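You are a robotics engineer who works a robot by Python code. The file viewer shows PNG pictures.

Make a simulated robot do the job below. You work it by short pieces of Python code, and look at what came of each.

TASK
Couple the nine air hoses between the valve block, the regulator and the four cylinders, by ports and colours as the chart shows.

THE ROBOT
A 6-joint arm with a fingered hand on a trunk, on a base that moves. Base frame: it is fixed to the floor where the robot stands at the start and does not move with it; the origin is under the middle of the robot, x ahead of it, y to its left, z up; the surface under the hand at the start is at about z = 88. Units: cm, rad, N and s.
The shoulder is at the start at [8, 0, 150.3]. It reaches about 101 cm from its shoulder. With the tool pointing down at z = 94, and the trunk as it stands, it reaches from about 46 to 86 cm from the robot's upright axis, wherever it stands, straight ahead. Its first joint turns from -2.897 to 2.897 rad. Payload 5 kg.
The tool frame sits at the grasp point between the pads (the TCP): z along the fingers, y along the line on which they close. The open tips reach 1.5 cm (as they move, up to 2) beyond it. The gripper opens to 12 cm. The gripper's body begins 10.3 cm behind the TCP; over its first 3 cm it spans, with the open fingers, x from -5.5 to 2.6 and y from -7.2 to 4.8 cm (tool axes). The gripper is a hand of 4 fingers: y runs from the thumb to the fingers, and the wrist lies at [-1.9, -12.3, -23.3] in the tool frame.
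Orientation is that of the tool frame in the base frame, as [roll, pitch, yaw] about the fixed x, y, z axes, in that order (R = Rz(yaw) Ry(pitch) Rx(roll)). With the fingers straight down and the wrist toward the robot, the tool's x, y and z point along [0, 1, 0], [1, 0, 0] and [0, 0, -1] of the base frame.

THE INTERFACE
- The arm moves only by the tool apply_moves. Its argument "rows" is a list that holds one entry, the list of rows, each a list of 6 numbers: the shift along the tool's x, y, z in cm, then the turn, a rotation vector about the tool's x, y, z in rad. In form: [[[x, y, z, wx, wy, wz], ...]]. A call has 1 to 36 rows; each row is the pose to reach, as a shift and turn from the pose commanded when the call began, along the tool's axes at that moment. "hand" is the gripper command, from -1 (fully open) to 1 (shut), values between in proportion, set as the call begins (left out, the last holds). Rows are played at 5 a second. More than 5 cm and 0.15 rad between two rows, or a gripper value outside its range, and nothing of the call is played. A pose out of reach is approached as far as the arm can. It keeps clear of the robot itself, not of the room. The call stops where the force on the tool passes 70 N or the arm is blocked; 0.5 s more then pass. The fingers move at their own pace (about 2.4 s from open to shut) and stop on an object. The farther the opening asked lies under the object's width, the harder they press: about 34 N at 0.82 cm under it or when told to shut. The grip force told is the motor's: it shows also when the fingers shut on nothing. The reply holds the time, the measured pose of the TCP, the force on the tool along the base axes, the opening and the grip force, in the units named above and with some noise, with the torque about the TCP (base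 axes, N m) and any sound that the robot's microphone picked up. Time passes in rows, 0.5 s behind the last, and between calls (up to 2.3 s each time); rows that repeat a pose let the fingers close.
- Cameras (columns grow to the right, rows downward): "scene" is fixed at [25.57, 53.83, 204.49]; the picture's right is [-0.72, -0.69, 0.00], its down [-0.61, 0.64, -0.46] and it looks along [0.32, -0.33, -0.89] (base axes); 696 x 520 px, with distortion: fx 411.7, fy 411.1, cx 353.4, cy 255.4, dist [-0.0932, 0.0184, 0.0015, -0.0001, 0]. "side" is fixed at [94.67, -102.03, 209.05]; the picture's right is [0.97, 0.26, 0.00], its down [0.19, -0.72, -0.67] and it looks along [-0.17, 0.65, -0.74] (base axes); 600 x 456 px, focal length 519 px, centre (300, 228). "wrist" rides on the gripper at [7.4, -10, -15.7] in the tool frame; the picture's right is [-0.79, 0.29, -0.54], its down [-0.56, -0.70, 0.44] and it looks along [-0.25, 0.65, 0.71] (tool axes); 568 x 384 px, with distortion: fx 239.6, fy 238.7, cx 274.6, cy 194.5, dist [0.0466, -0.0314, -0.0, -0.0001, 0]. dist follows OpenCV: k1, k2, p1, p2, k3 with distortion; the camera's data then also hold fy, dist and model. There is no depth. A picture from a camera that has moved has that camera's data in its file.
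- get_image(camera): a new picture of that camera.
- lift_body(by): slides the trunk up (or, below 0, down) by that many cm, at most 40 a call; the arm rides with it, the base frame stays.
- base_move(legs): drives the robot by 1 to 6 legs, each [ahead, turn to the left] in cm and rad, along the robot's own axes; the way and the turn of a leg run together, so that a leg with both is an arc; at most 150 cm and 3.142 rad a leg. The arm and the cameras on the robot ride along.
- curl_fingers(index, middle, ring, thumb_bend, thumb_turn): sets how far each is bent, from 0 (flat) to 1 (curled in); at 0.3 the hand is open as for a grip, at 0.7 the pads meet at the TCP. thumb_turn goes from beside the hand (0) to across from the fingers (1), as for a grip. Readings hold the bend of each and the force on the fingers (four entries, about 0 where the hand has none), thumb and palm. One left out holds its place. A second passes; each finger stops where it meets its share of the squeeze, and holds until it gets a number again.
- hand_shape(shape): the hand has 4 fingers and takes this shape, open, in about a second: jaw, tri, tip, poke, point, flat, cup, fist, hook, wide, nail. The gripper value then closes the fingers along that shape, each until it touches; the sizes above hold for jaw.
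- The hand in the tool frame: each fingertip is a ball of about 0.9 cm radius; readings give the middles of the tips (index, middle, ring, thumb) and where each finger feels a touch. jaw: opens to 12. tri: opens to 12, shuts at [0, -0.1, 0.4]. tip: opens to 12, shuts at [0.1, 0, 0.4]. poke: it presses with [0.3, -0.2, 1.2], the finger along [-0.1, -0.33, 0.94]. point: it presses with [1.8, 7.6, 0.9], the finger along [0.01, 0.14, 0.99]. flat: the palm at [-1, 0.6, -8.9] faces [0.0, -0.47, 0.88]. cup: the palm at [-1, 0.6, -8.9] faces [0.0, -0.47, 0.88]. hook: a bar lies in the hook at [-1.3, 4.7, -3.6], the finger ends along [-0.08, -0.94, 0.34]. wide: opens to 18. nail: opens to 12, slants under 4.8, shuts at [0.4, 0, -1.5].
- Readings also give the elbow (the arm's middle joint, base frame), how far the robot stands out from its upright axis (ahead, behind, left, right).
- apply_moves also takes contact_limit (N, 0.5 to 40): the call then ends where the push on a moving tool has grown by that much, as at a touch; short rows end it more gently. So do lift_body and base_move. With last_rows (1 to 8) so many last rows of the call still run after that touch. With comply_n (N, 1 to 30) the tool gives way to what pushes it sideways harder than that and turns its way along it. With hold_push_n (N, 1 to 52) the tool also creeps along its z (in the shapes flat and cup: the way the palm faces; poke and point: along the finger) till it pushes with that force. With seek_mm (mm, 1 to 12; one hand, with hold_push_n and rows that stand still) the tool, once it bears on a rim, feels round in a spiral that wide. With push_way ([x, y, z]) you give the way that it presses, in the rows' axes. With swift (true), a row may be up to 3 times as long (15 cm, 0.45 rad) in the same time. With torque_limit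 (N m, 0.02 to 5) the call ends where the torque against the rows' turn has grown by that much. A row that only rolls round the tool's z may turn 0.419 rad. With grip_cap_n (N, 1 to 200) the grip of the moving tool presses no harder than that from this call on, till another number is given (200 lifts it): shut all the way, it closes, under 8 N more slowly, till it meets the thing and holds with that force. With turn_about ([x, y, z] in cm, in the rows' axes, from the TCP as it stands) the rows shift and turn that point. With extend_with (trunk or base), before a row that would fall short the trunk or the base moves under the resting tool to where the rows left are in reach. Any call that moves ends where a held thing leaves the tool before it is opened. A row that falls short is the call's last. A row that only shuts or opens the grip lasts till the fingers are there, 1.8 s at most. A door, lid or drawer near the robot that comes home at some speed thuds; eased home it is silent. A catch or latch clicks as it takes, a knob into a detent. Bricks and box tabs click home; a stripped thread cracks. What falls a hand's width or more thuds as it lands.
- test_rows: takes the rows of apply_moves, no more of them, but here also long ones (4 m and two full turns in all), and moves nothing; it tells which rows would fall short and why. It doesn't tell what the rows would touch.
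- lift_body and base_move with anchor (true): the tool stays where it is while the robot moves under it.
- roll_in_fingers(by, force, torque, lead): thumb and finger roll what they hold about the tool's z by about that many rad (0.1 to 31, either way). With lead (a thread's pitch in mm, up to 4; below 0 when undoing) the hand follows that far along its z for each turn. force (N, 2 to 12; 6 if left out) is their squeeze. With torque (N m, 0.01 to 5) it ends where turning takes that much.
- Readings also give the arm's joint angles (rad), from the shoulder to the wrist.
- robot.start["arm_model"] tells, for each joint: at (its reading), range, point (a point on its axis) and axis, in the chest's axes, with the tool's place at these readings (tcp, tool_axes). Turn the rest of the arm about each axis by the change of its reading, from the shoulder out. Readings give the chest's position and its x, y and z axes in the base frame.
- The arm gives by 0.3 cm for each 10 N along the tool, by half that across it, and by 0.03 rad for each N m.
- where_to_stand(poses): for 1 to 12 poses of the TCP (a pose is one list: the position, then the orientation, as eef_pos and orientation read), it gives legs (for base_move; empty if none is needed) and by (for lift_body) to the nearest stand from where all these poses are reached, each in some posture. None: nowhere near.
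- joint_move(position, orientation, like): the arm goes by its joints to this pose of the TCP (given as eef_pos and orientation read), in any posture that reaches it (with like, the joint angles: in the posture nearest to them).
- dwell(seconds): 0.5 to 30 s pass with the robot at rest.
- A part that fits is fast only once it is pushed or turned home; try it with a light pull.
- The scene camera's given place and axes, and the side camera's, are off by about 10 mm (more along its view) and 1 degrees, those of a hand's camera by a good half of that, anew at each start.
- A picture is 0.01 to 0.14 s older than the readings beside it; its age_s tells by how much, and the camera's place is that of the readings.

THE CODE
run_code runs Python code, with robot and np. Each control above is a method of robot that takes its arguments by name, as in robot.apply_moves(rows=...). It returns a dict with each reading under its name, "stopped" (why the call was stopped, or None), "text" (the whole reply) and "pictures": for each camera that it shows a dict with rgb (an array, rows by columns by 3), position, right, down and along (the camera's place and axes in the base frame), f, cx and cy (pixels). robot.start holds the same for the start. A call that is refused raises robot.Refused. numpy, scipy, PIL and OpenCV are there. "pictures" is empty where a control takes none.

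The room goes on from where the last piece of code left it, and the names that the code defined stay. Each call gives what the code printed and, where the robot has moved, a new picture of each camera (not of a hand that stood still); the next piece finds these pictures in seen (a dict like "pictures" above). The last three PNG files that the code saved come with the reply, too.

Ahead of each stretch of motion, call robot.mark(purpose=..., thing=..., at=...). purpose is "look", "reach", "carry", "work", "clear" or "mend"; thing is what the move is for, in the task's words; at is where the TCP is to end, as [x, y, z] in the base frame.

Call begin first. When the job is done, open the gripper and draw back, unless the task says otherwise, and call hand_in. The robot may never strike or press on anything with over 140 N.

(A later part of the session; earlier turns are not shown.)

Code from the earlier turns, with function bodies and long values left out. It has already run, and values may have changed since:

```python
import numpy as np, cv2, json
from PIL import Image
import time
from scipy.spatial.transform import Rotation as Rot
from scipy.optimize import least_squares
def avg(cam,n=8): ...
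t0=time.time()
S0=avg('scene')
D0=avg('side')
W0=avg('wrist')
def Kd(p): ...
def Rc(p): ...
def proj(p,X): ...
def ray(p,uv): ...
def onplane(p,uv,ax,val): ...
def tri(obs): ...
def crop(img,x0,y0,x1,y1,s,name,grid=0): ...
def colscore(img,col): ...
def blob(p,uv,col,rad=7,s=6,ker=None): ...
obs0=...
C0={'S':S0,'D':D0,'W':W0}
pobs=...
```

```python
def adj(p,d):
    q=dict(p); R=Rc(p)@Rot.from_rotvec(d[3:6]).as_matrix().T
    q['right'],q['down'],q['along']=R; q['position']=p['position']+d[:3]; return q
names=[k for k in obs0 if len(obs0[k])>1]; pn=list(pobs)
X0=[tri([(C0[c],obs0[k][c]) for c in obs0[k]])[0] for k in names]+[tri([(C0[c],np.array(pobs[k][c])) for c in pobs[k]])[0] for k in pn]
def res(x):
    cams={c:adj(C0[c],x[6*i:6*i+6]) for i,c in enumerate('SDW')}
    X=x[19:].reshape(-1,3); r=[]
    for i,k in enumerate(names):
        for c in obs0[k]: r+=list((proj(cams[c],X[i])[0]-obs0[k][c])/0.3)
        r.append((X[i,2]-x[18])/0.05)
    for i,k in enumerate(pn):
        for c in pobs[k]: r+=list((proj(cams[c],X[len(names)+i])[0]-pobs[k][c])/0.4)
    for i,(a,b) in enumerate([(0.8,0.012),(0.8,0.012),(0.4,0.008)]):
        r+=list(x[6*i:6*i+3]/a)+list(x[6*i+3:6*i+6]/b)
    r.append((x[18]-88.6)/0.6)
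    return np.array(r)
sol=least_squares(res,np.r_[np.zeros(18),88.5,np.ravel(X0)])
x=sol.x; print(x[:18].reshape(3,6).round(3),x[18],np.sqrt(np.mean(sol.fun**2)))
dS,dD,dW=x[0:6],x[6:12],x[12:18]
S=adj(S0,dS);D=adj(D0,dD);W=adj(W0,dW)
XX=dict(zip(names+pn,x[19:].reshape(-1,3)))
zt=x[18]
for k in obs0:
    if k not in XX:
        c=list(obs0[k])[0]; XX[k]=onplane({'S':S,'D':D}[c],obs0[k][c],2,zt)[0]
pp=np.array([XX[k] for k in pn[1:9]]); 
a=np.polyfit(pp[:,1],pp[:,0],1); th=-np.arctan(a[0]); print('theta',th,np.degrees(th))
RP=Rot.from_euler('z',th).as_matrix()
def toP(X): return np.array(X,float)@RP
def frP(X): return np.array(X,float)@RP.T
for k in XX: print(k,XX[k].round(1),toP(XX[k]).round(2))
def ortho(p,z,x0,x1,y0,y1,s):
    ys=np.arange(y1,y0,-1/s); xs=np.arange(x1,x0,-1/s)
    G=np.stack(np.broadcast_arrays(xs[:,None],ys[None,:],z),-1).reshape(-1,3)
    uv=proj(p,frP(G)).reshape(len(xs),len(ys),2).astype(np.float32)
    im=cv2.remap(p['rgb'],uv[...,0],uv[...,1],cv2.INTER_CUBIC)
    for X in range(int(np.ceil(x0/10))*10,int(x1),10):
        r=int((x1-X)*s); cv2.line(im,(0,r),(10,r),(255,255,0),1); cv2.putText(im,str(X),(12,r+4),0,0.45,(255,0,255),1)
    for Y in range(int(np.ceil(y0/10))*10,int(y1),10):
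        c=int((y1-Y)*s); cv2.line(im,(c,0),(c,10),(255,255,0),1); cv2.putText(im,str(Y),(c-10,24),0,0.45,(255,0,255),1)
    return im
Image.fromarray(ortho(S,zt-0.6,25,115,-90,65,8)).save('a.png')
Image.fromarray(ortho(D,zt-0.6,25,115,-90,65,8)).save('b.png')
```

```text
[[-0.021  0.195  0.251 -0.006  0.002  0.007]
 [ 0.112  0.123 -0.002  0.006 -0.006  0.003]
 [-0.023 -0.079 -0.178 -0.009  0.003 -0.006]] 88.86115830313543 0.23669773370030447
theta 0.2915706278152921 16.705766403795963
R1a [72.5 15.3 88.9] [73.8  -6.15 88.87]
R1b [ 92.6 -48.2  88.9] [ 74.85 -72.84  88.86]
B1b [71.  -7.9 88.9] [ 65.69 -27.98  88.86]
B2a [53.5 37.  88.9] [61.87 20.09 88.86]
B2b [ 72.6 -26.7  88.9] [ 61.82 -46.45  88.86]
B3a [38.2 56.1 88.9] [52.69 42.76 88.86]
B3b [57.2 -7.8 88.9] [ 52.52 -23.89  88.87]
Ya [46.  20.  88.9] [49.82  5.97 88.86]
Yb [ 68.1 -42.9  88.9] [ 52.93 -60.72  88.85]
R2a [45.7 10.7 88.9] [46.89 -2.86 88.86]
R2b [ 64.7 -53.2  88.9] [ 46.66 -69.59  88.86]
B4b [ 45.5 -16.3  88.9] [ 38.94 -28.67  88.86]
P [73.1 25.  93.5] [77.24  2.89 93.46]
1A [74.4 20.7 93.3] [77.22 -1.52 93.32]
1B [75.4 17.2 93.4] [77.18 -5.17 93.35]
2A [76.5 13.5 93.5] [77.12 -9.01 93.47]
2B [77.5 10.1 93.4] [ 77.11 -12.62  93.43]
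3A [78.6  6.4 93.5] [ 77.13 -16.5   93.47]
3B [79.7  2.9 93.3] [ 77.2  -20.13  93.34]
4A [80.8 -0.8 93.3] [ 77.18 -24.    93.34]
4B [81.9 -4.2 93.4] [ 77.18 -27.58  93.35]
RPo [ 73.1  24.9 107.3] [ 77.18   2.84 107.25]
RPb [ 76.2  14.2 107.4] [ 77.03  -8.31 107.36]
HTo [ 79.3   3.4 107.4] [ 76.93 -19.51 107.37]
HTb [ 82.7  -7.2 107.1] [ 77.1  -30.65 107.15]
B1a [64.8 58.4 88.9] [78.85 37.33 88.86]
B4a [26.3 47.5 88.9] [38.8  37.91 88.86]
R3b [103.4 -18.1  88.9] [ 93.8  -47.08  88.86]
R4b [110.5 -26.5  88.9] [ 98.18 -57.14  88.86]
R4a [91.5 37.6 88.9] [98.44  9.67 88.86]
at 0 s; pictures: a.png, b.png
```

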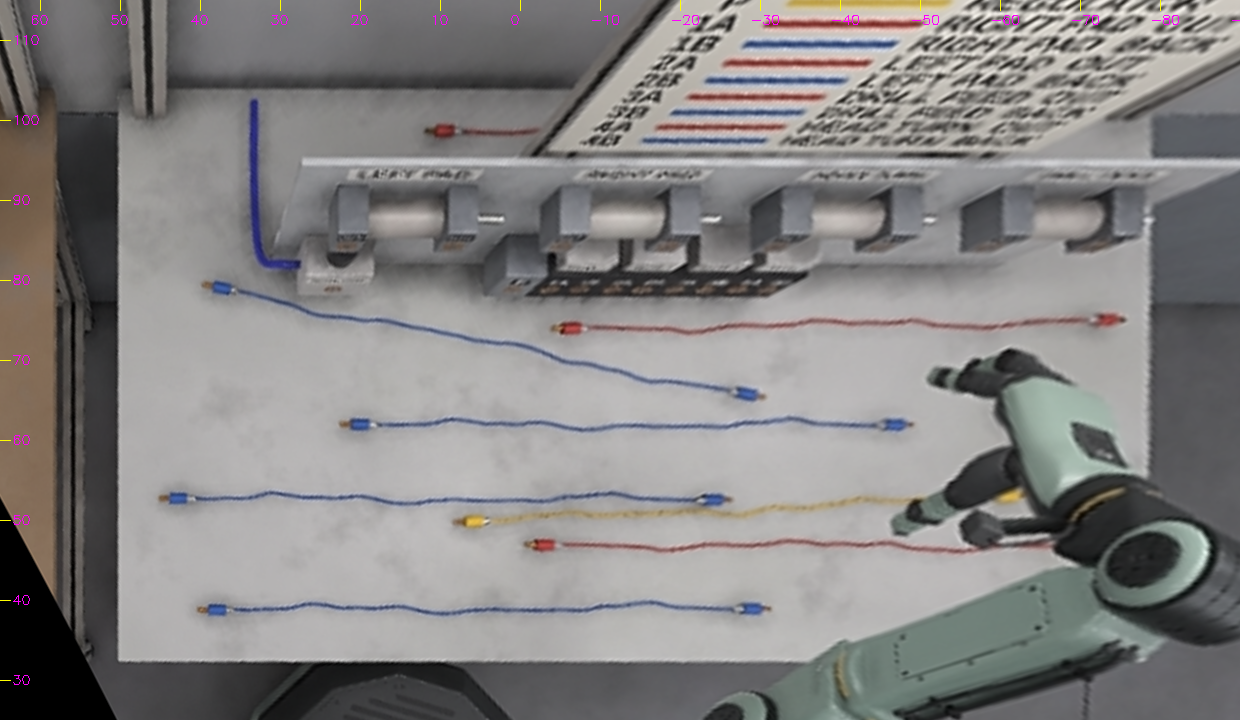

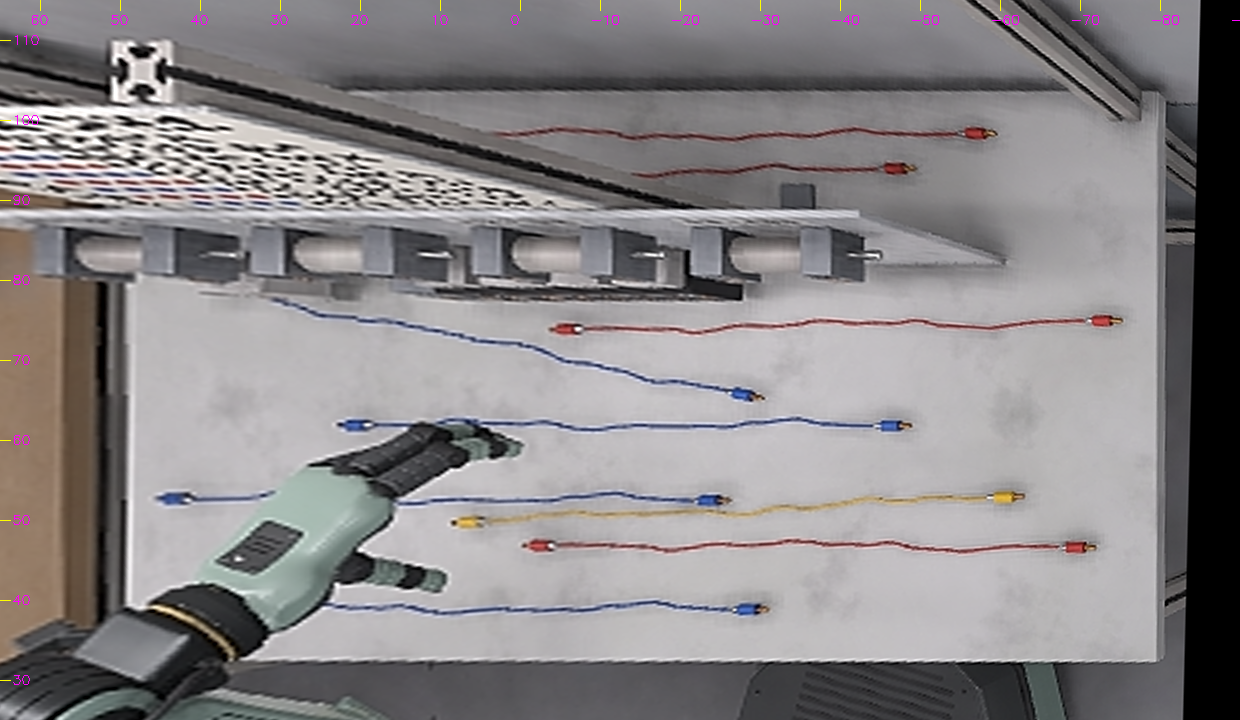

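```python
crop(D0['rgb'],310,20,470,300,5,'a.png',10)
crop(S0['rgb'],210,0,420,180,6,'b.png',10)
crop(D0['rgb'],0,150,600,456,2.4,'c.png',20)
```

```text
at 0 s; pictures: a.png, b.png, c.png
```

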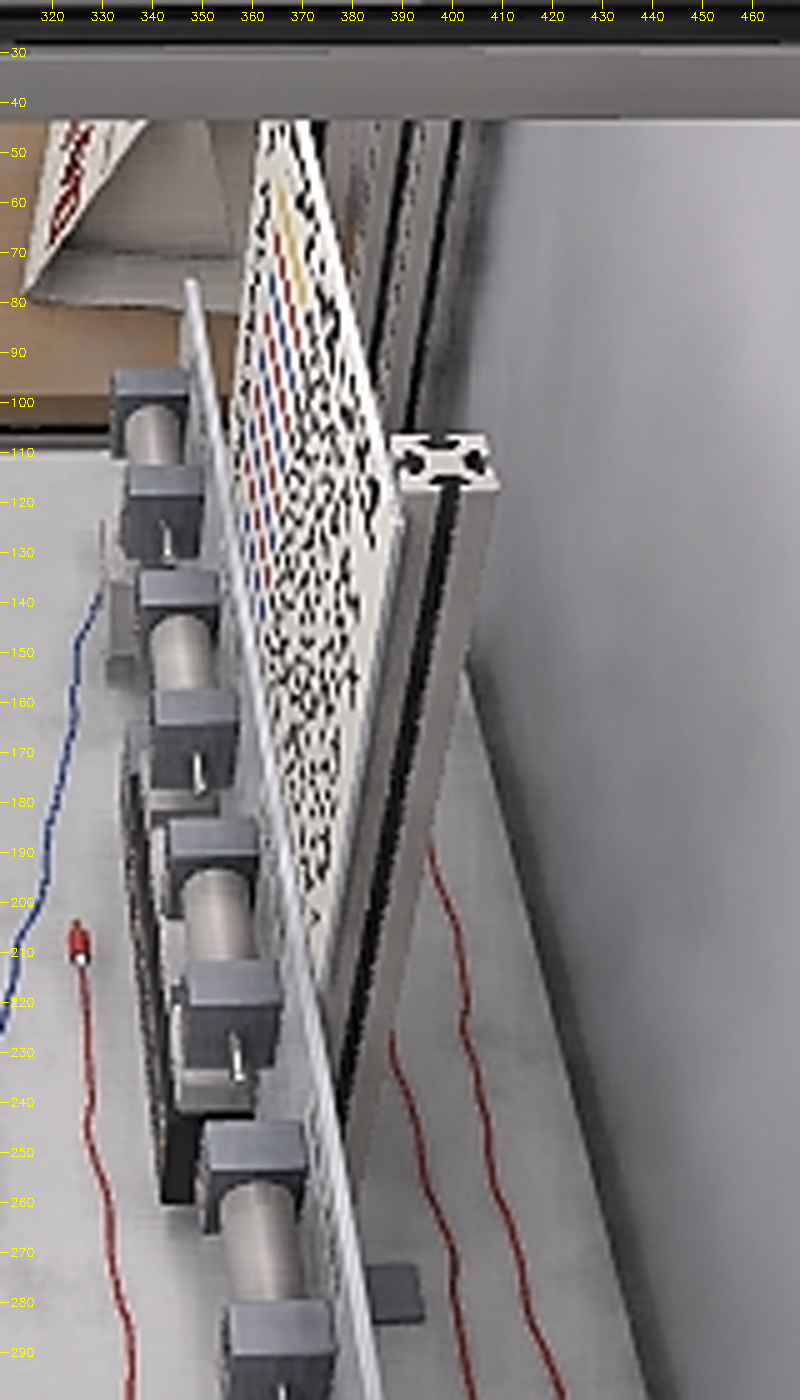

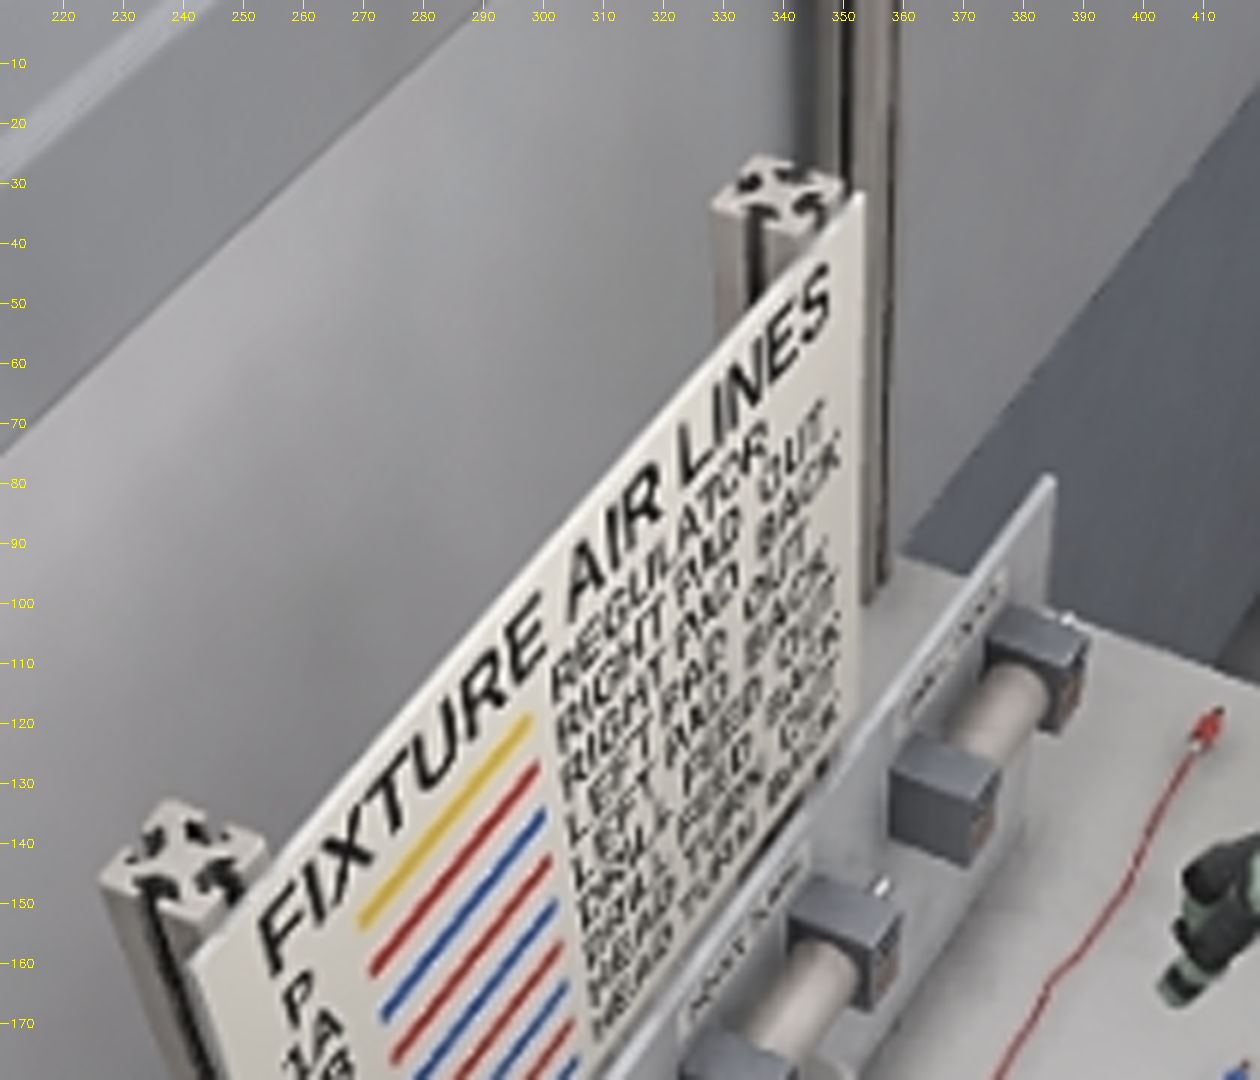

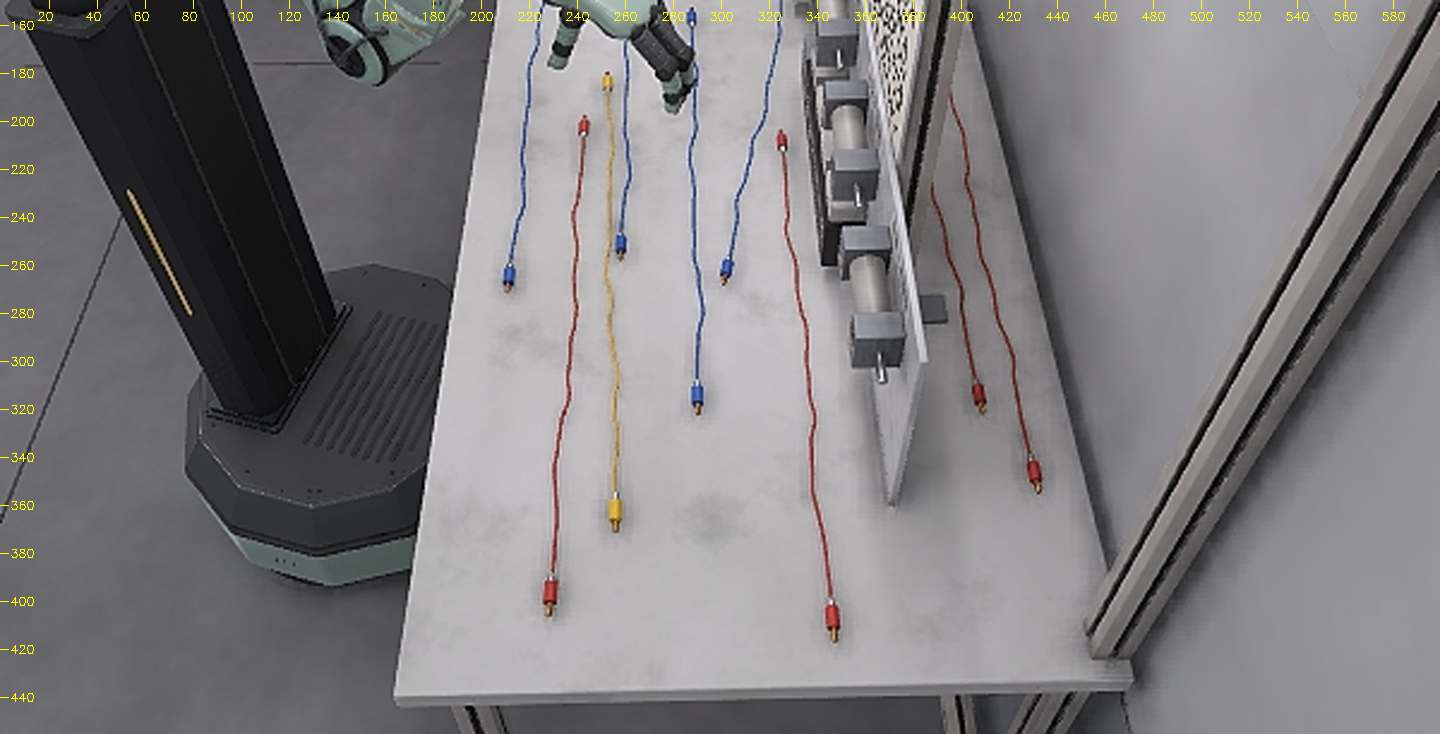

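```python
def T2(name,s,d):
    X,e=tri([(S,np.array(s,float)),(D,np.array(d,float))]); print(name,toP(X).round(1),e); return X
T2('panel TR',(384.3,78.8),(384.5,300))
T2('panel TL',(215,315.5),(347.5,75.5))
T2('chart TR',(352.8,31.5),(389.5,123))
T2('post top',(338.8,31.8),(398.3,112))
print('chart TL',toP(onplane(S,(241.8,159.5),2,150)),'postL',toP(onplane(S,(240,143),2,150)))
for nm,c,uv in [('panel BR',D,(371,360)),('tab FR',D,(164,439.5)),('tab BR',D,(471,433)),('postR',D,(455,423)),('postR2',D,(452,412)),('tab FL',S,(367,503)),('foot',D,(394,284)),('foot',D,(393,272))]:
    print(nm,toP(onplane(c,uv,2,88.15))[0].round(1))
def onP(p,uv,ax,val):
    r=toP(ray(p,uv)); o=toP(p['position']); t=(val-o[ax])/r[:,ax]; return o+r*t[:,None]
for nm,uv in dict(REG=(266.5,329),LPo=(254,316.5),LPb=(278,280),DFo=(373,137),DFb=(388.5,114.5)).items(): print(nm,onP(S,uv,0,77.15).round(1))
AM=robot.start['arm_model']
JI=[0,1,3,4,5,6]
Jat=np.array(AM['at'])[JI]; Jr=np.array(AM['range'])[JI]; Jp=np.array(AM['point'])[JI]; Ja=np.array(AM['axis'])[JI]; Ja/=np.linalg.norm(Ja,axis=1)[:,None]
R0t=np.array(AM['tool_axes']).T; p0t=np.array(AM['tcp'])
def rodr(a,t):
    K=np.array([[0,-a[2],a[1]],[a[2],0,-a[0]],[-a[1],a[0],0]]); return np.eye(3)+np.sin(t)*K+(1-np.cos(t))*K@K
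def fk(q):
    R=np.eye(3);t=np.zeros(3);pts=[];axs=[]
    for i in range(6):
        pts.append(R@Jp[i]+t); axs.append(R@Ja[i])
        Ri=rodr(Ja[i],q[i]-Jat[i]); t=R@(Jp[i]-Ri@Jp[i])+t; R=R@Ri
    return R@p0t+t,R@R0t,np.array(pts),np.array(axs)
def ik(p,R,q0,it=60):
    q=np.array(q0,float)
    for _ in range(it):
        pp,RR,pts,axs=fk(q); e=np.r_[p-pp,30*Rot.from_matrix(R@RR.T).as_rotvec()]
        if np.linalg.norm(e)<0.02: break
        J=np.vstack([np.cross(axs,pp-pts).T,30*axs.T])
        dq=np.linalg.solve(J.T@J+1.0*np.eye(6),J.T@e); m=np.abs(dq).max()
        if m>0.4: dq*=0.4/m
        q=np.clip(q+dq,Jr[:,0],Jr[:,1])
    return q,np.linalg.norm(e)
print(fk(Jat)[2].round(1)); print('flange axis in tool',R0t.T@Ja[5],'J7 point in tool',R0t.T@(Jp[5]-p0t), R0t.T@(Jp[4]-p0t))
```

```text
panel TR [ 82.4 -60.3 114.8] [array([-0., -0.]), array([-0.1,  0. ])]
panel TL [ 82.5  31.  114.6] [array([0.1, 0.1]), array([ 0.1, -0. ])]
chart TR [ 82.5 -37.5 144.9] [array([-0.9, -0.6]), array([-1.1,  0.5])]
post top [ 84.7 -34.7 145.7] [array([-0.5, -0.4]), array([-0.7,  0.4])]
chart TL [[ 78.74603269  11.05173603 150.        ]] postL [[ 81.27206154   8.03575256 150.        ]]
panel BR [ 82.4 -60.5  88.1]
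tab FR [ 32.4 -79.4  88.1]
tab BR [103.4 -79.6  88.1]
postR [100.2 -77.2  88.1]
postR2 [100.1 -74.6  88.2]
tab FL [32.5 50.1 88.1]
foot [ 91.8 -36.6  88.1]
foot [ 92.2 -32.3  88.1]
REG [[77.2 24.3 93.6]]
LPo [[ 77.2  25.5 107.2]]
LPb [[ 77.2  14.2 107.1]]
DFo [[ 77.2 -41.9 107.3]]
DFb [[ 77.2 -53.7 107.1]]
[[  8.    0.   10.5]
 [  8.    0.    0. ]
 [ 27.6  -5.5 -35.4]
 [ 35.9  -7.9 -27.7]
 [ 46.6 -10.9  -7.4]
 [ 50.8 -10.9 -13. ]]
flange axis in tool [7.20041090e-07 6.01774671e-01 7.98665947e-01] J7 point in tool [ -1.940653  -8.075876 -17.71181 ] [ -1.941357 -12.284758 -23.302652]
at 0 s; pictures: none, as the robot has not moved
```

```python
ZT=88.15
def Rg(az,t,s=1,roll=0.):
    # tool axes in panel frame for a plug whose nose points along azimuth az (deg), tilt t (deg)
    a=np.radians(az);t=np.radians(t); d=np.array([np.cos(a),np.sin(a),0]);Z=np.array([0,0,1.])
    z=d*np.sin(t)-Z*np.cos(t); x=s*(d*np.cos(t)+Z*np.sin(t)); R=np.c_[x,np.cross(z,x),z]
    return rodr(d,np.radians(roll))@R
def chestP(bx,by,hd,h): return np.array([bx,by,h]),Rot.from_euler('z',hd).as_matrix()
rng=np.random.default_rng(0)
def iks(pP,RPt,ch,n=10):
    c,Rch=ch; p=Rch.T@(np.array(pP,float)-c); R=Rch.T@RPt; out=[]
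    w=p+R@np.array([-1.94,-12.28,-23.3]); q1=-np.arctan2(w[1],w[0]-8)
    for q5,q6 in [(0,-1),(0,1),(1.5,-1),(-1.5,-1),(1.5,1),(-1.5,1)]:
      for q7 in (-1.5,1.5):
        q,e=ik(p,R,[q1,0.4,1.3,q5,q6,q7])
        if e<0.05 and not any(np.abs(q-o).max()<0.1 for o in out): out.append(q)
    return out
ch0=chestP(0,0,-th,150.3)
PORT={'REG':(24.3,93.4),'P':(2.9,93.4),'1A':(-1.52,93.4),'1B':(-5.17,93.4),'2A':(-9.0,93.4),'2B':(-12.62,93.4),'3A':(-16.5,93.4),'3B':(-20.13,93.4),'4A':(-24,93.4),'4B':(-27.58,93.4),
'LPo':(25.4,107.25),'LPb':(14.1,107.25),'RPo':(2.85,107.25),'RPb':(-8.3,107.25),'HTo':(-19.5,107.25),'HTb':(-30.65,107.25),'DFo':(-41.9,107.25),'DFb':(-53.2,107.25)}
np.set_printoptions(linewidth=200,suppress=True,precision=2)
for k in ['REG','P','4B','LPo','RPb','DFb']:
    for s in (1,-1): print(k,s,iks([76,*PORT[k]],Rg(0,42,s),ch0))
for k in obs0:
    for s in (1,-1): print(k,toP(XX[k]).round(0),s,iks(toP(XX[k]),Rg(90 if k[-1]=='a' else -90,42,s),ch0))
```

```text
REG 1 []
REG -1 [array([-0.55,  0.47,  1.1 ,  0.64, -0.84, -1.82]), array([-0.55,  0.47,  1.1 , -2.5 ,  0.84,  1.32])]
P 1 [array([-0.62,  0.43,  1.1 , -0.91, -1.22,  2.35]), array([-0.62,  0.43,  1.1 ,  2.23,  1.22, -0.79])]
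P -1 [array([-0.16,  0.43,  1.17,  0.83, -1.12, -2.15]), array([-0.16,  0.43,  1.17, -2.31,  1.12,  0.99])]
4B 1 [array([-0.04,  0.39,  1.16, -0.66, -0.82,  1.85]), array([-0.04,  0.39,  1.16,  2.48,  0.82, -1.29])]
4B -1 []
LPo 1 [array([-0.95,  0.76,  0.92, -0.93, -1.58,  2.43]), array([-0.95,  0.76,  0.92,  2.21,  1.58, -0.71])]
LPo -1 [array([-0.57,  0.51,  1.44,  0.49, -1.15, -1.56]), array([-0.57,  0.51,  1.44, -2.65,  1.15,  1.58])]
RPb 1 [array([-0.41,  0.38,  1.58, -0.74, -1.37,  1.87]), array([-0.41,  0.38,  1.58,  2.4 ,  1.37, -1.27])]
RPb -1 [array([ 0.03,  0.54,  1.4 ,  0.84, -1.49, -2.02]), array([ 0.03,  0.53,  1.4 , -2.3 ,  1.49,  1.12])]
DFb 1 [array([ 0.35,  0.73,  0.98, -0.23, -0.79,  1.26])]
DFb -1 []
R1a [74. -6. 89.] 1 [array([ 0.08,  0.62,  0.63,  1.01, -1.  , -0.59]), array([ 0.08,  0.62,  0.63, -2.13,  1.  ,  2.55])]
R1a [74. -6. 89.] -1 []
R1b [ 75. -73.  89.] 1 []
R1b [ 75. -73.  89.] -1 []
B1a [79. 37. 89.] 1 []
B1a [79. 37. 89.] -1 []
B1b [ 66. -28.  89.] 1 []
B1b [ 66. -28.  89.] -1 [array([-0.04,  0.23,  1.33, -0.56, -0.77, -0.26]), array([-0.04,  0.23,  1.33,  2.58,  0.77,  2.89])]
B2a [62. 20. 89.] 1 [array([-0.42,  0.11,  1.41,  0.68, -0.81,  0.09])]
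B2a [62. 20. 89.] -1 []
B2b [ 62. -46.  89.] 1 []
B2b [ 62. -46.  89.] -1 [array([ 0.33,  0.36,  1.15, -0.15, -0.58, -0.79])]
B3a [53. 43. 89.] 1 [array([-1.  ,  0.14,  1.38,  0.03, -0.58,  0.95])]
B3a [53. 43. 89.] -1 []
B3b [ 53. -24.  89.] 1 [array([-0.21,  0.6 ,  0.67, -0.67, -1.93, -2.99]), array([-0.21,  0.6 ,  0.67,  2.47,  1.93,  0.16])]
B3b [ 53. -24.  89.] -1 [array([-0.07, -0.11,  1.74, -0.55, -0.84, -0.28]), array([-0.07, -0.11,  1.74,  2.59,  0.84,  2.86])]
Ya [50.  6. 89.] 1 [array([-0.01, -0.16,  1.71,  0.86, -1.12, -0.25]), array([-0.01, -0.16,  1.71, -2.28,  1.11,  2.89])]
Ya [50.  6. 89.] -1 []
Yb [ 53. -61.  89.] 1 []
Yb [ 53. -61.  89.] -1 [array([ 0.64,  0.47,  0.96,  0.33, -0.53, -1.39]), array([ 0.64,  0.47,  0.96, -2.82,  0.53,  1.75])]
R2a [47. -3. 89.] 1 [array([ 0.29, -0.14,  1.69,  0.92, -1.35, -0.45]), array([ 0.29, -0.14,  1.69, -2.22,  1.34,  2.7 ])]
R2a [47. -3. 89.] -1 []
R2b [ 47. -70.  89.] 1 []
R2b [ 47. -70.  89.] -1 [array([ 0.81,  0.65,  0.65,  0.67, -0.5 , -1.83]), array([ 0.81,  0.65,  0.65, -2.47,  0.5 ,  1.32])]
B4a [39. 38. 89.] 1 [array([-1.18, -0.19,  1.74, -0.22, -0.63,  1.26])]
B4a [39. 38. 89.] -1 [array([-0.83,  0.33,  1.19,  0.9 , -1.78, -2.78]), array([-0.83,  0.33,  1.19, -2.24,  1.78,  0.36])]
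B4b [ 39. -29.  89.] 1 []
B4b [ 39. -29.  89.] -1 [array([ 0.28, -0.38,  1.96, -0.2 , -0.66, -0.73])]
R3b [ 94. -47.  89.] 1 []
R3b [ 94. -47.  89.] -1 []
R4b [ 98. -57.  89.] 1 []
R4b [ 98. -57.  89.] -1 []
R4a [98. 10. 89.] 1 []
R4a [98. 10. 89.] -1 []
at 0 s; pictures: none, as the robot has not moved
```

```python
import pickle
from scipy.spatial.transform import Slerp
from scipy.interpolate import CubicSpline, PchipInterpolator
def orth(R):
    u,s,vt=np.linalg.svd(R); return u@vt
# wrist camera in the tool frame (nominal)
Rt0=orth(R0t); pt0=np.array(robot.start['eef_pos']); w0=robot.start['pictures']['wrist']
RCT=Rt0.T@Rc(w0).T; PCT=Rt0.T@(w0['position']-pt0); print(RCT.T.round(4),PCT)
def tool_from_cam(p):
    R=Rc(p).T@RCT.T; return p['position']-R@PCT,R
class St: pass
G=St(); G.p=toP(pt0); G.R=RP.T@Rt0; G.last=robot.start; G.log=[]; G.pics=[]
def meas(r):
    p=toP(r['eef_pos'])
    if r.get('pictures') and 'wrist' in r['pictures']: R=RP.T@tool_from_cam(r['pictures']['wrist'])[1]
    else: R=RP.T@Rot.from_euler('xyz',r['orientation']).as_matrix()
    return p,R
def show(r,full=False):
    G.last=r; p,R=meas(r)
    print('t',r['t'],'stop',r['stopped'],'P',p.round(2),'dp',(p-G.p).round(2),'dR',Rot.from_matrix(R@G.R.T).as_rotvec().round(3),'F',toP(r['wrist_force']).round(1),'gap',r['finger_gap'],'gf',r['finger_force'],'q',r['joint angles'])
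    if full: print(r['text'])
    else:
        for l in r['text'].split('\n'):
            if l.split(':')[0] not in ('t','eef_pos','orientation','wrist_force','moment','finger_gap','finger_force','shape','bend','finger forces','fingertips','joint angles','elbow','trunk travel left (down, up)','robot x, y, heading','stands out','chest position','chest axes'): print('   >',l)
def mark(purpose,thing,at): robot.mark(purpose=purpose,thing=thing,at=[round(float(v),1) for v in frP(at)])
mark('reach','red hose plug',[74.85,-72.8,89])
r=robot.hand_shape(shape='tip'); show(r,True)
```

```text
[[-0.79  0.29 -0.54]
 [-0.56 -0.7   0.44]
 [-0.25  0.65  0.72]] [  7.34  -9.88 -15.65]
t 0.9 stop None P [ 53.81 -25.49 119.66] dp [-0.02  0.01  0.01] dR [ 0.  0. -0.] F [-0.4 -1.1  0.2] gap 11.59 gf 0.0 q [0.274, 0.428, 0.0, 2.215, 0.182, -2.009, -0.143]
t: 0.9
eef_pos: [58.87, -8.95, 119.66]
orientation: [-3.14, 0.0, 1.57]
wrist_force: [-0.1, -1.2, 0.2]
moment: [-0.01, 0.01, 0.01]
finger_gap: 11.59
finger_force: 0.0
shape: tip
bend: [0.32, 0.9, 0.94, 0.3, 0.97]
finger forces: [0.0, 0.0, 0.0, 0.0, 0.0, 0.1]
fingertips: [[-0.01, 6.39, 0.51], [-1.33, -0.42, -5.04], [-3.21, -0.91, -6.31], [-0.02, -7.01, 0.22]]
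joint angles: [0.274, 0.428, 0.0, 2.215, 0.182, -2.009, -0.143]
elbow: [27.66, -5.51, 114.93]
trunk travel left (down, up): [-78.2, 5.8]
robot x, y, heading: [0.33, 0.09, 0.007]
stands out: [66.5, 29.6, 33.8, 33.8]
chest position: [-0.0, 0.02, 150.31]
chest axes: [[1.0, 0.0, 0.0], [0.0, 1.0, 0.0], [0.0, 0.0, 1.0]]
at 1 s; pictures: scene, wrist, side
```

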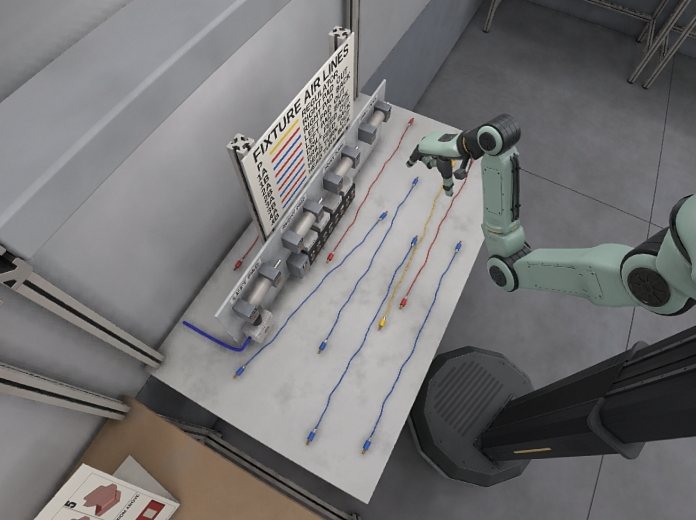

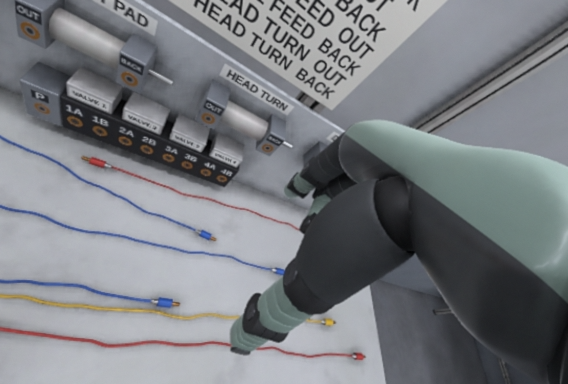

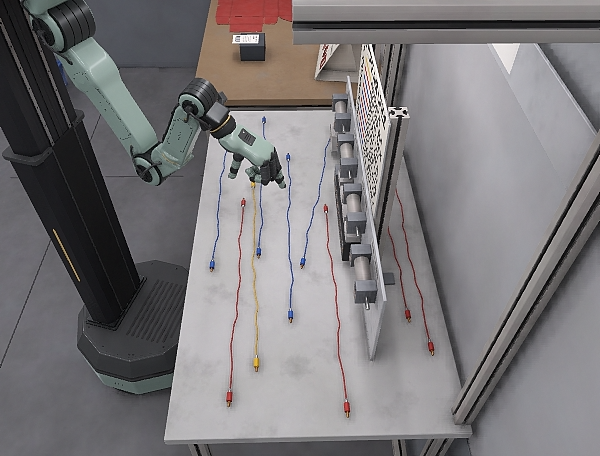

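```python
crop(seen['side']['rgb'],180,70,310,210,8,'a.png',10)
crop(seen['scene']['rgb'],395,105,530,210,8,'b.png',10)
def best(pP,R,ch):
    s=[q for q in iks(pP,R,ch) if q[4]<0.3]
    if not s: return None
    q=s[0]; pts=fk(q)[2]@ch[1].T+ch[0]
    return q.round(2),'elbow',pts[2].round(0)
tasks={'R1b':([74.85,-72.8,89],Rg(-90,45,-1)),'R1pull':([48,-70,112],Rg(-70,45,-1)),'DFo':([76,-41.9,107.3],Rg(0,45,-1)),'DFb':([76,-53.2,107.3],Rg(0,45,-1)),
'R1a':([68,-20,89],Rg(70,40,1)),'3A':([76,-16.5,93.4],Rg(0,40,1)),'B1b':([65.7,-28,89],Rg(-100,45,-1)),'B1a':([70,10,89],Rg(85,40,1)),
'B2a':([62,20,89],Rg(90,40,1)),'B2b':([62,-46,89],Rg(-90,45,-1)),'LPb2':([76,14,107.3],Rg(0,45,-1)),'LPo2':([76,25.4,107.3],Rg(0,45,-1)),'LPo1':([76,25.4,107.3],Rg(0,40,1)),'REG2':([76,24.3,93.4],Rg(0,45,-1)),'P1':([76,2.9,93.4],Rg(0,40,1)),
'B3a':([52.7,42.8,89],Rg(90,40,1)),'B4a':([38.8,38,89],Rg(90,40,1)),'B4b':([39,-28.7,89],Rg(-90,45,-1)),'R2b':([46.7,-69.6,89],Rg(-90,45,-1)),'R2a':([46.9,-2.9,89],Rg(90,40,1))}
ch=chestP(2,-22,-0.1,140)
for k,(p,R) in tasks.items(): print(k,best(p,R,ch))
```

```text
R1b (array([ 0.49,  0.7 ,  0.85, -0.25, -0.6 , -0.73]), 'elbow', array([ 34., -39., 111.]))
R1pull (array([ 0.95,  0.42,  2.11,  0.52, -1.65, -1.39]), 'elbow', array([ 20., -40., 104.]))
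DFo (array([ 0.45,  0.68,  1.43,  0.96, -1.72, -2.04]), 'elbow', array([ 34., -38., 111.]))
DFb (array([ 0.6 ,  0.86,  1.08,  0.99, -1.73, -2.26]), 'elbow', array([ 36., -44., 116.]))
R1a (array([ 0.1 ,  0.1 ,  1.75,  0.5 , -1.08,  0.33]), 'elbow', array([ 18., -24., 100.]))
3A (array([-0.46,  0.4 ,  1.47, -0.84, -1.49,  2.08]), 'elbow', array([ 28., -16., 104.]))
B1b (array([-0.35,  0.25,  1.59, -0.88, -1.42,  0.09]), 'elbow', array([ 23., -19., 102.]))
B1a (array([-0.46,  0.29,  1.49,  0.26, -0.91,  0.63]), 'elbow', array([ 24., -17., 102.]))
B2a (array([-0.68,  0.25,  1.56,  0.12, -0.9 ,  0.8 ]), 'elbow', array([ 21., -15., 101.]))
B2b (array([ 0.1 ,  0.08,  1.81, -0.52, -1.06, -0.42]), 'elbow', array([ 17., -24., 100.]))
LPb2 (array([-0.55,  0.61,  1.57,  0.32, -1.26, -1.34]), 'elbow', array([ 34., -11., 109.]))
LPo2 (array([-0.71,  0.75,  1.31,  0.19, -1.1 , -1.23]), 'elbow', array([ 35.,  -5., 113.]))
LPo1 None
REG2 (array([-0.7 ,  0.64,  1.08,  0.26, -0.78, -1.34]), 'elbow', array([ 33.,  -7., 110.]))
P1 (array([-0.75,  0.67,  1.  , -0.91, -1.59,  2.41]), 'elbow', array([ 32.,  -6., 110.]))
B3a (array([-1.12,  0.52,  1.13, -0.34, -0.8 ,  1.39]), 'elbow', array([ 22.,  -3., 107.]))
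B4a (array([-1.31,  0.24,  1.57, -0.47, -1.01,  1.54]), 'elbow', array([ 15., -10., 101.]))
B4b (array([-0.6 , -0.46,  2.29, -0.91, -1.47,  0.15]), 'elbow', array([ -3., -30., 102.]))
R2b (array([ 0.81,  0.07,  1.83,  0.16, -0.94, -1.22]), 'elbow', array([ 14., -28., 100.]))
R2a (array([-0.24, -0.31,  2.16,  0.5 , -1.08,  0.32]), 'elbow', array([  1., -24., 100.]))
at 1 s; pictures: a.png, b.png
```

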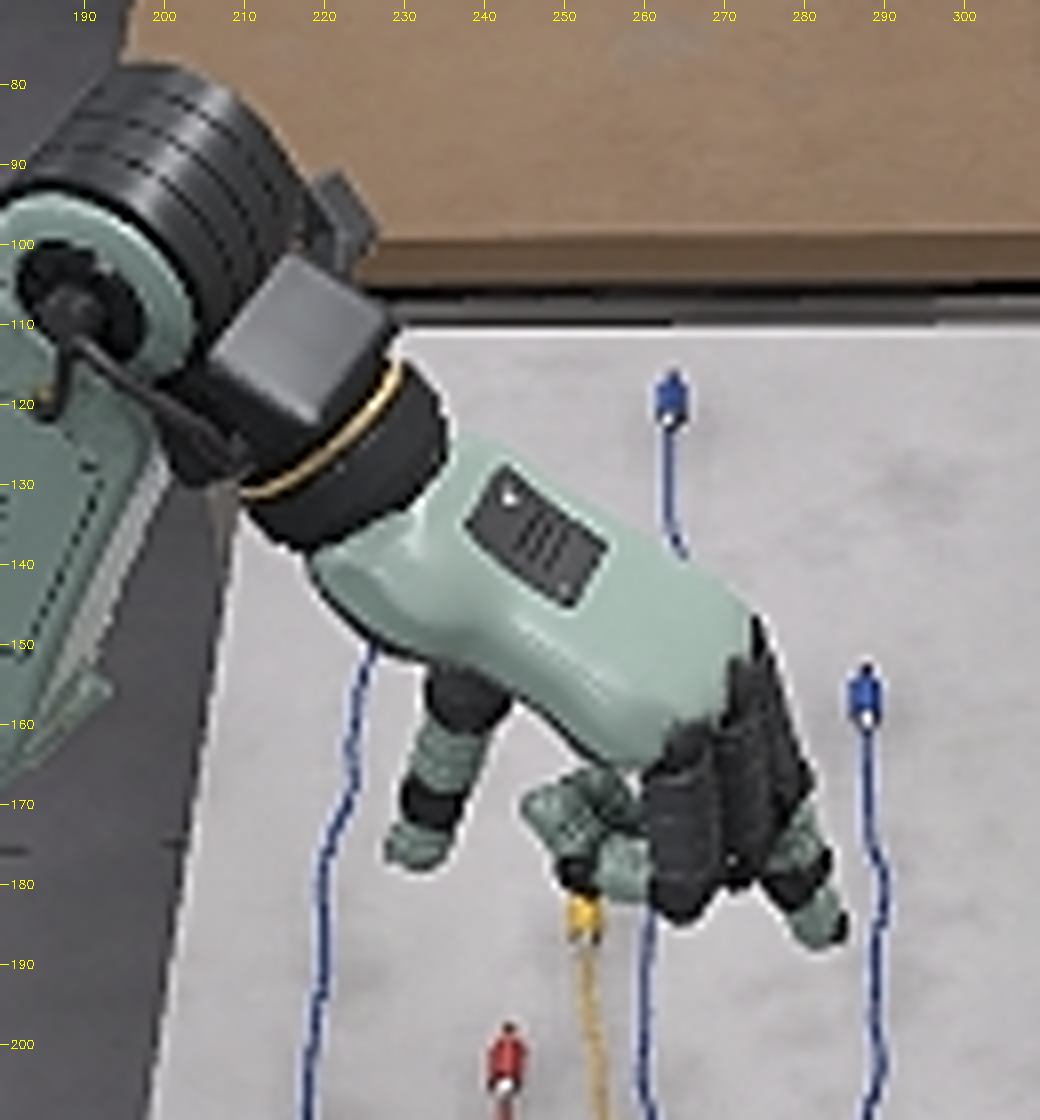

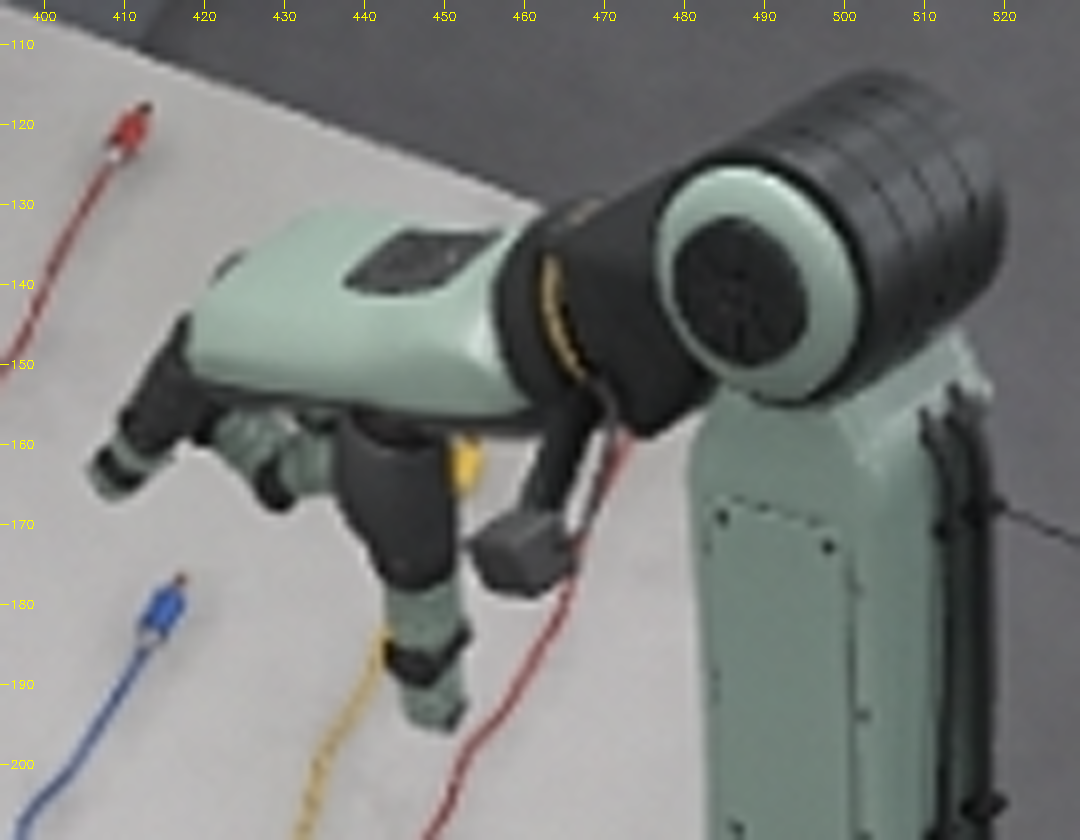

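```python
def sync(r):
    G.p,G.R=meas(r)
def chest(r=None):
    r=r or G.last
    return toP(r['chest position']),RP.T@orth(np.array(r['chest axes']).T)
mark('reach','red hose plug',[74.85,-72.8,89])
r=robot.base_move(legs=[[0,-1.26],[22,0],[0,1.38]]); sync(r); show(r)
r=robot.lift_body(by=-9); sync(r); show(r,True); print(chest(r), list(r['pictures']))
```

```text
t 10.3 stop None P [ 56.61 -41.54 119.46] dp [0. 0. 0.] dR [0. 0. 0.] F [-0.2  0.4  0.3] gap 11.59 gf 0.0 q [0.274, 0.428, 0.0, 2.213, 0.18, -2.007, -0.145]
t 11.9 stop None P [ 56.55 -41.76 110.52] dp [0. 0. 0.] dR [0. 0. 0.] F [ 0.2 -0.2  0.2] gap 11.59 gf 0.0 q [0.274, 0.428, 0.0, 2.213, 0.18, -2.007, -0.143]
t: 11.9
eef_pos: [66.17, -23.74, 110.52]
orientation: [3.141, -0.001, 1.675]
wrist_force: [0.2, -0.1, 0.2]
moment: [0.02, 0.01, 0.0]
finger_gap: 11.59
finger_force: 0.0
shape: tip
bend: [0.32, 0.93, 0.95, 0.3, 0.97]
finger forces: [0.0, 0.0, 0.0, 0.0, 0.0, 0.0]
fingertips: [[-0.01, 6.39, 0.51], [-1.21, -0.43, -5.58], [-3.3, -0.89, -6.57], [-0.02, -7.01, 0.22]]
joint angles: [0.274, 0.428, 0.0, 2.213, 0.18, -2.007, -0.143]
elbow: [34.87, -23.6, 105.41]
trunk travel left (down, up): [-69.2, 14.8]
robot x, y, heading: [6.65, -21.01, 0.108]
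stands out: [66.5, 29.6, 33.8, 33.8]
chest position: [6.49, -20.98, 141.31]
chest axes: [[0.9945, 0.105, 0.0001], [-0.105, 0.9945, 0.0001], [0.0, -0.0001, 1.0]]
(array([  0.19, -21.96, 141.31]), array([[ 0.98,  0.19, -0.  ],
       [-0.19,  0.98, -0.  ],
       [ 0.  ,  0.  ,  1.  ]])) []
at 12 s; pictures: scene, wrist, side
```

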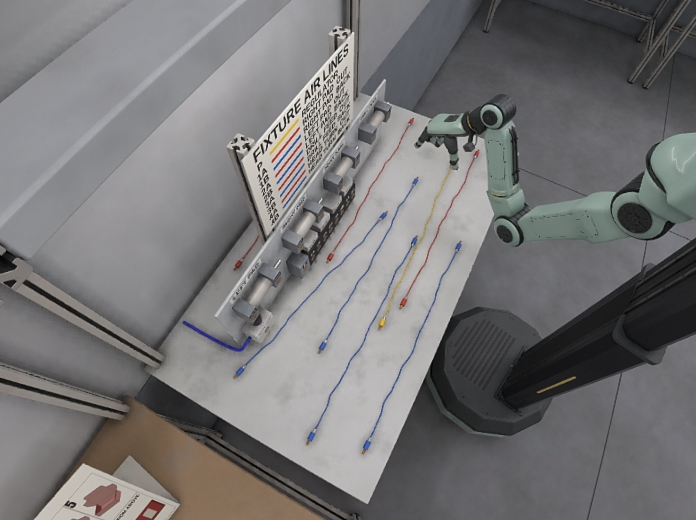

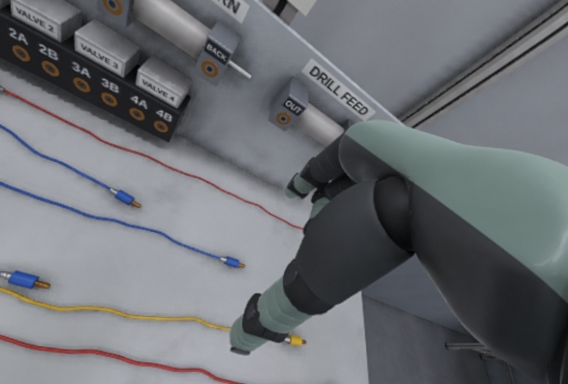

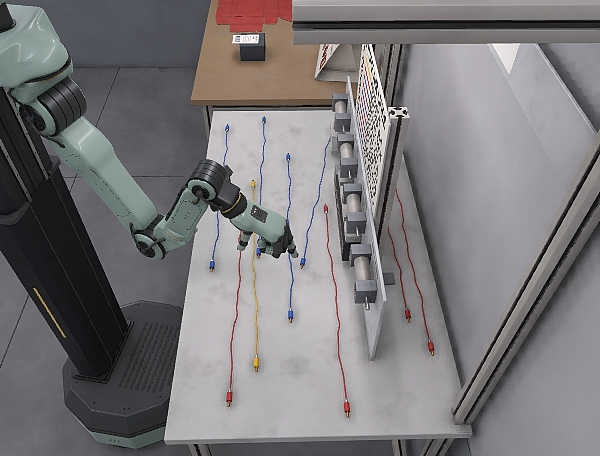

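```python
def grab(cam='wrist',n=3):
    L=[];ps=[];Rs=[]
    for i in range(n):
        p=robot.get_image(camera=cam)['pictures'][cam]; L.append(p['rgb'].astype(np.float32)); ps.append(p['position']); Rs.append(Rc(p))
    q=dict(p); q['rgb']=np.clip(np.mean(L,0)+0.5,0,255).astype(np.uint8); q['position']=np.mean(ps,0)
    q['right'],q['down'],q['along']=orth(np.mean(Rs,0)); q['pstd']=np.std(ps,0); q['rstd']=np.std(Rs,0).max()
    return q
W1=grab('wrist',5); print(W1['pstd'],W1['rstd'],W1['position'],seen['wrist']['position'])
print(robot.get_image(camera='wrist').keys())
print(tool_from_cam(W1)[0],G.last['eef_pos'])
CAL={'dW':np.r_[Rc(W0)@dW[:3],Rc(W0)@dW[3:]]}   # in camera axes
def wcal(p,d=None):
    d=CAL['dW'] if d is None else d; R=Rc(p); return adj(p,np.r_[R.T@d[:3],R.T@d[3:]])
def projP(p,X): return proj(p,frP(np.atleast_2d(X)))
PX={k:np.array([77.15,*PORT[k]]) for k in PORT}
def patch(p,c,half=1.6,s=25):
    g=np.arange(-half,half+1e-6,1/s); Gd=np.stack(np.broadcast_arrays(c[0],c[1]-g[None,:],c[2]-g[:,None]),-1).reshape(-1,3)
    uv=projP(p,Gd).reshape(len(g),len(g),2).astype(np.float32)
    return cv2.remap(p['rgb'],uv[...,0],uv[...,1],cv2.INTER_CUBIC),g
def sheet(ims,name,cols=9):
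    h=max(i.shape[0] for i in ims);w=max(i.shape[1] for i in ims); rows=(len(ims)+cols-1)//cols
    o=np.zeros((rows*(h+2),min(cols,len(ims))*(w+2),3),np.uint8)
    for i,m in enumerate(ims): o[(i//cols)*(h+2):(i//cols)*(h+2)+m.shape[0],(i%cols)*(w+2):(i%cols)*(w+2)+m.shape[1]]=m
    Image.fromarray(o).save(name)
def findport(p,c,half=1.9):
    im,g=patch(p,c,half); f=im.astype(np.float32); sc=np.clip((f[...,0]-f[...,2])-2.0*np.abs((f[...,0]+f[...,2])/2-f[...,1]),-5,None)
    t=np.arange(-1.2,1.2+1e-6,0.04); rr=np.hypot(t[:,None],t[None,:]); T=cv2.GaussianBlur(((rr<0.93)&(rr>0.48)).astype(np.float32),(0,0),2.5)
    m=cv2.matchTemplate(sc.astype(np.float32),T,cv2.TM_CCOEFF_NORMED); _,mx,_,(j,i)=cv2.minMaxLoc(m)
    if not(0<i<m.shape[0]-1 and 0<j<m.shape[1]-1): return None,0,im
    di=0.5*(m[i-1,j]-m[i+1,j])/(m[i-1,j]-2*m[i,j]+m[i+1,j]); dj=0.5*(m[i,j-1]-m[i,j+1])/(m[i,j-1]-2*m[i,j]+m[i,j+1])
    ci=i+di+(len(t)-1)/2; cj=j+dj+(len(t)-1)/2
    X=np.array([c[0],c[1]-(g[0]+cj*0.04),c[2]-(g[0]+ci*0.04)])
    im=im.copy(); cv2.circle(im,(int(round(cj)),int(round(ci))),23,(0,255,0),1)
    return X,mx,im
POBS=[]
def inview(p,X,m=6):
    Xc=(frP(X)-p['position'])@Rc(p).T
    if Xc[2]<1 or np.hypot(Xc[0],Xc[1])/Xc[2]>1.45: return False
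    u,v=projP(p,X)[0]; h,w=p['rgb'].shape[:2]; return m<u<w-m and m<v<h-m
def seeports(w,name=None,add=True,thr=0.8,only=None):
    p=wcal(w); ims=[];o={}
    for k in PX:
        if only and k not in only: continue
        if not inview(p,PX[k],10) or toP(p['position'])[0]>74: continue
        X,mx,im=findport(p,PX[k])
        if X is not None and mx>thr:
            o[k]=projP(p,X)[0]; print(k,(X-PX[k]).round(2)[1:],round(mx,2),end='; ')
            cv2.putText(im,k,(2,12),0,0.45,(255,255,0),1); ims.append(im)
    print()
    if name and ims: sheet(ims,name)
    if add and o: POBS.append(({k:v for k,v in w.items() if k!='rgb'},o))
    return o
seeports(W0,'a.png'); seeports(W1,'b.png')
```

```text
[0. 0. 0.] 0.0 [ 55.4  -17.54 126.34] [ 55.4  -17.54 126.34]
dict_keys(['stopped', 'text', 'taken', 'pictures'])
[ 66.05 -23.81 110.73] [66.17, -23.74, 110.52]
P [-0.08  0.13] 0.83; 2A [-0.07  0.09] 0.81; RPo [-0.02  0.03] 0.86; RPb [-0.02 -0.03] 0.85; HTo [-0.06 -0.09] 0.89; HTb [-0.06 -0.13] 0.9; 
2A [-0.25  0.03] 0.8; 2B [-0.22  0.01] 0.81; 3A [-0.23  0.  ] 0.82; 3B [-0.18 -0.01] 0.8; 4A [-0.2  -0.03] 0.81; 4B [-0.23 -0.03] 0.81; HTb [-0.26 -0.1 ] 0.85; DFo [-0.29 -0.14] 0.86;
at 12 s; pictures: a.png, b.png
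```

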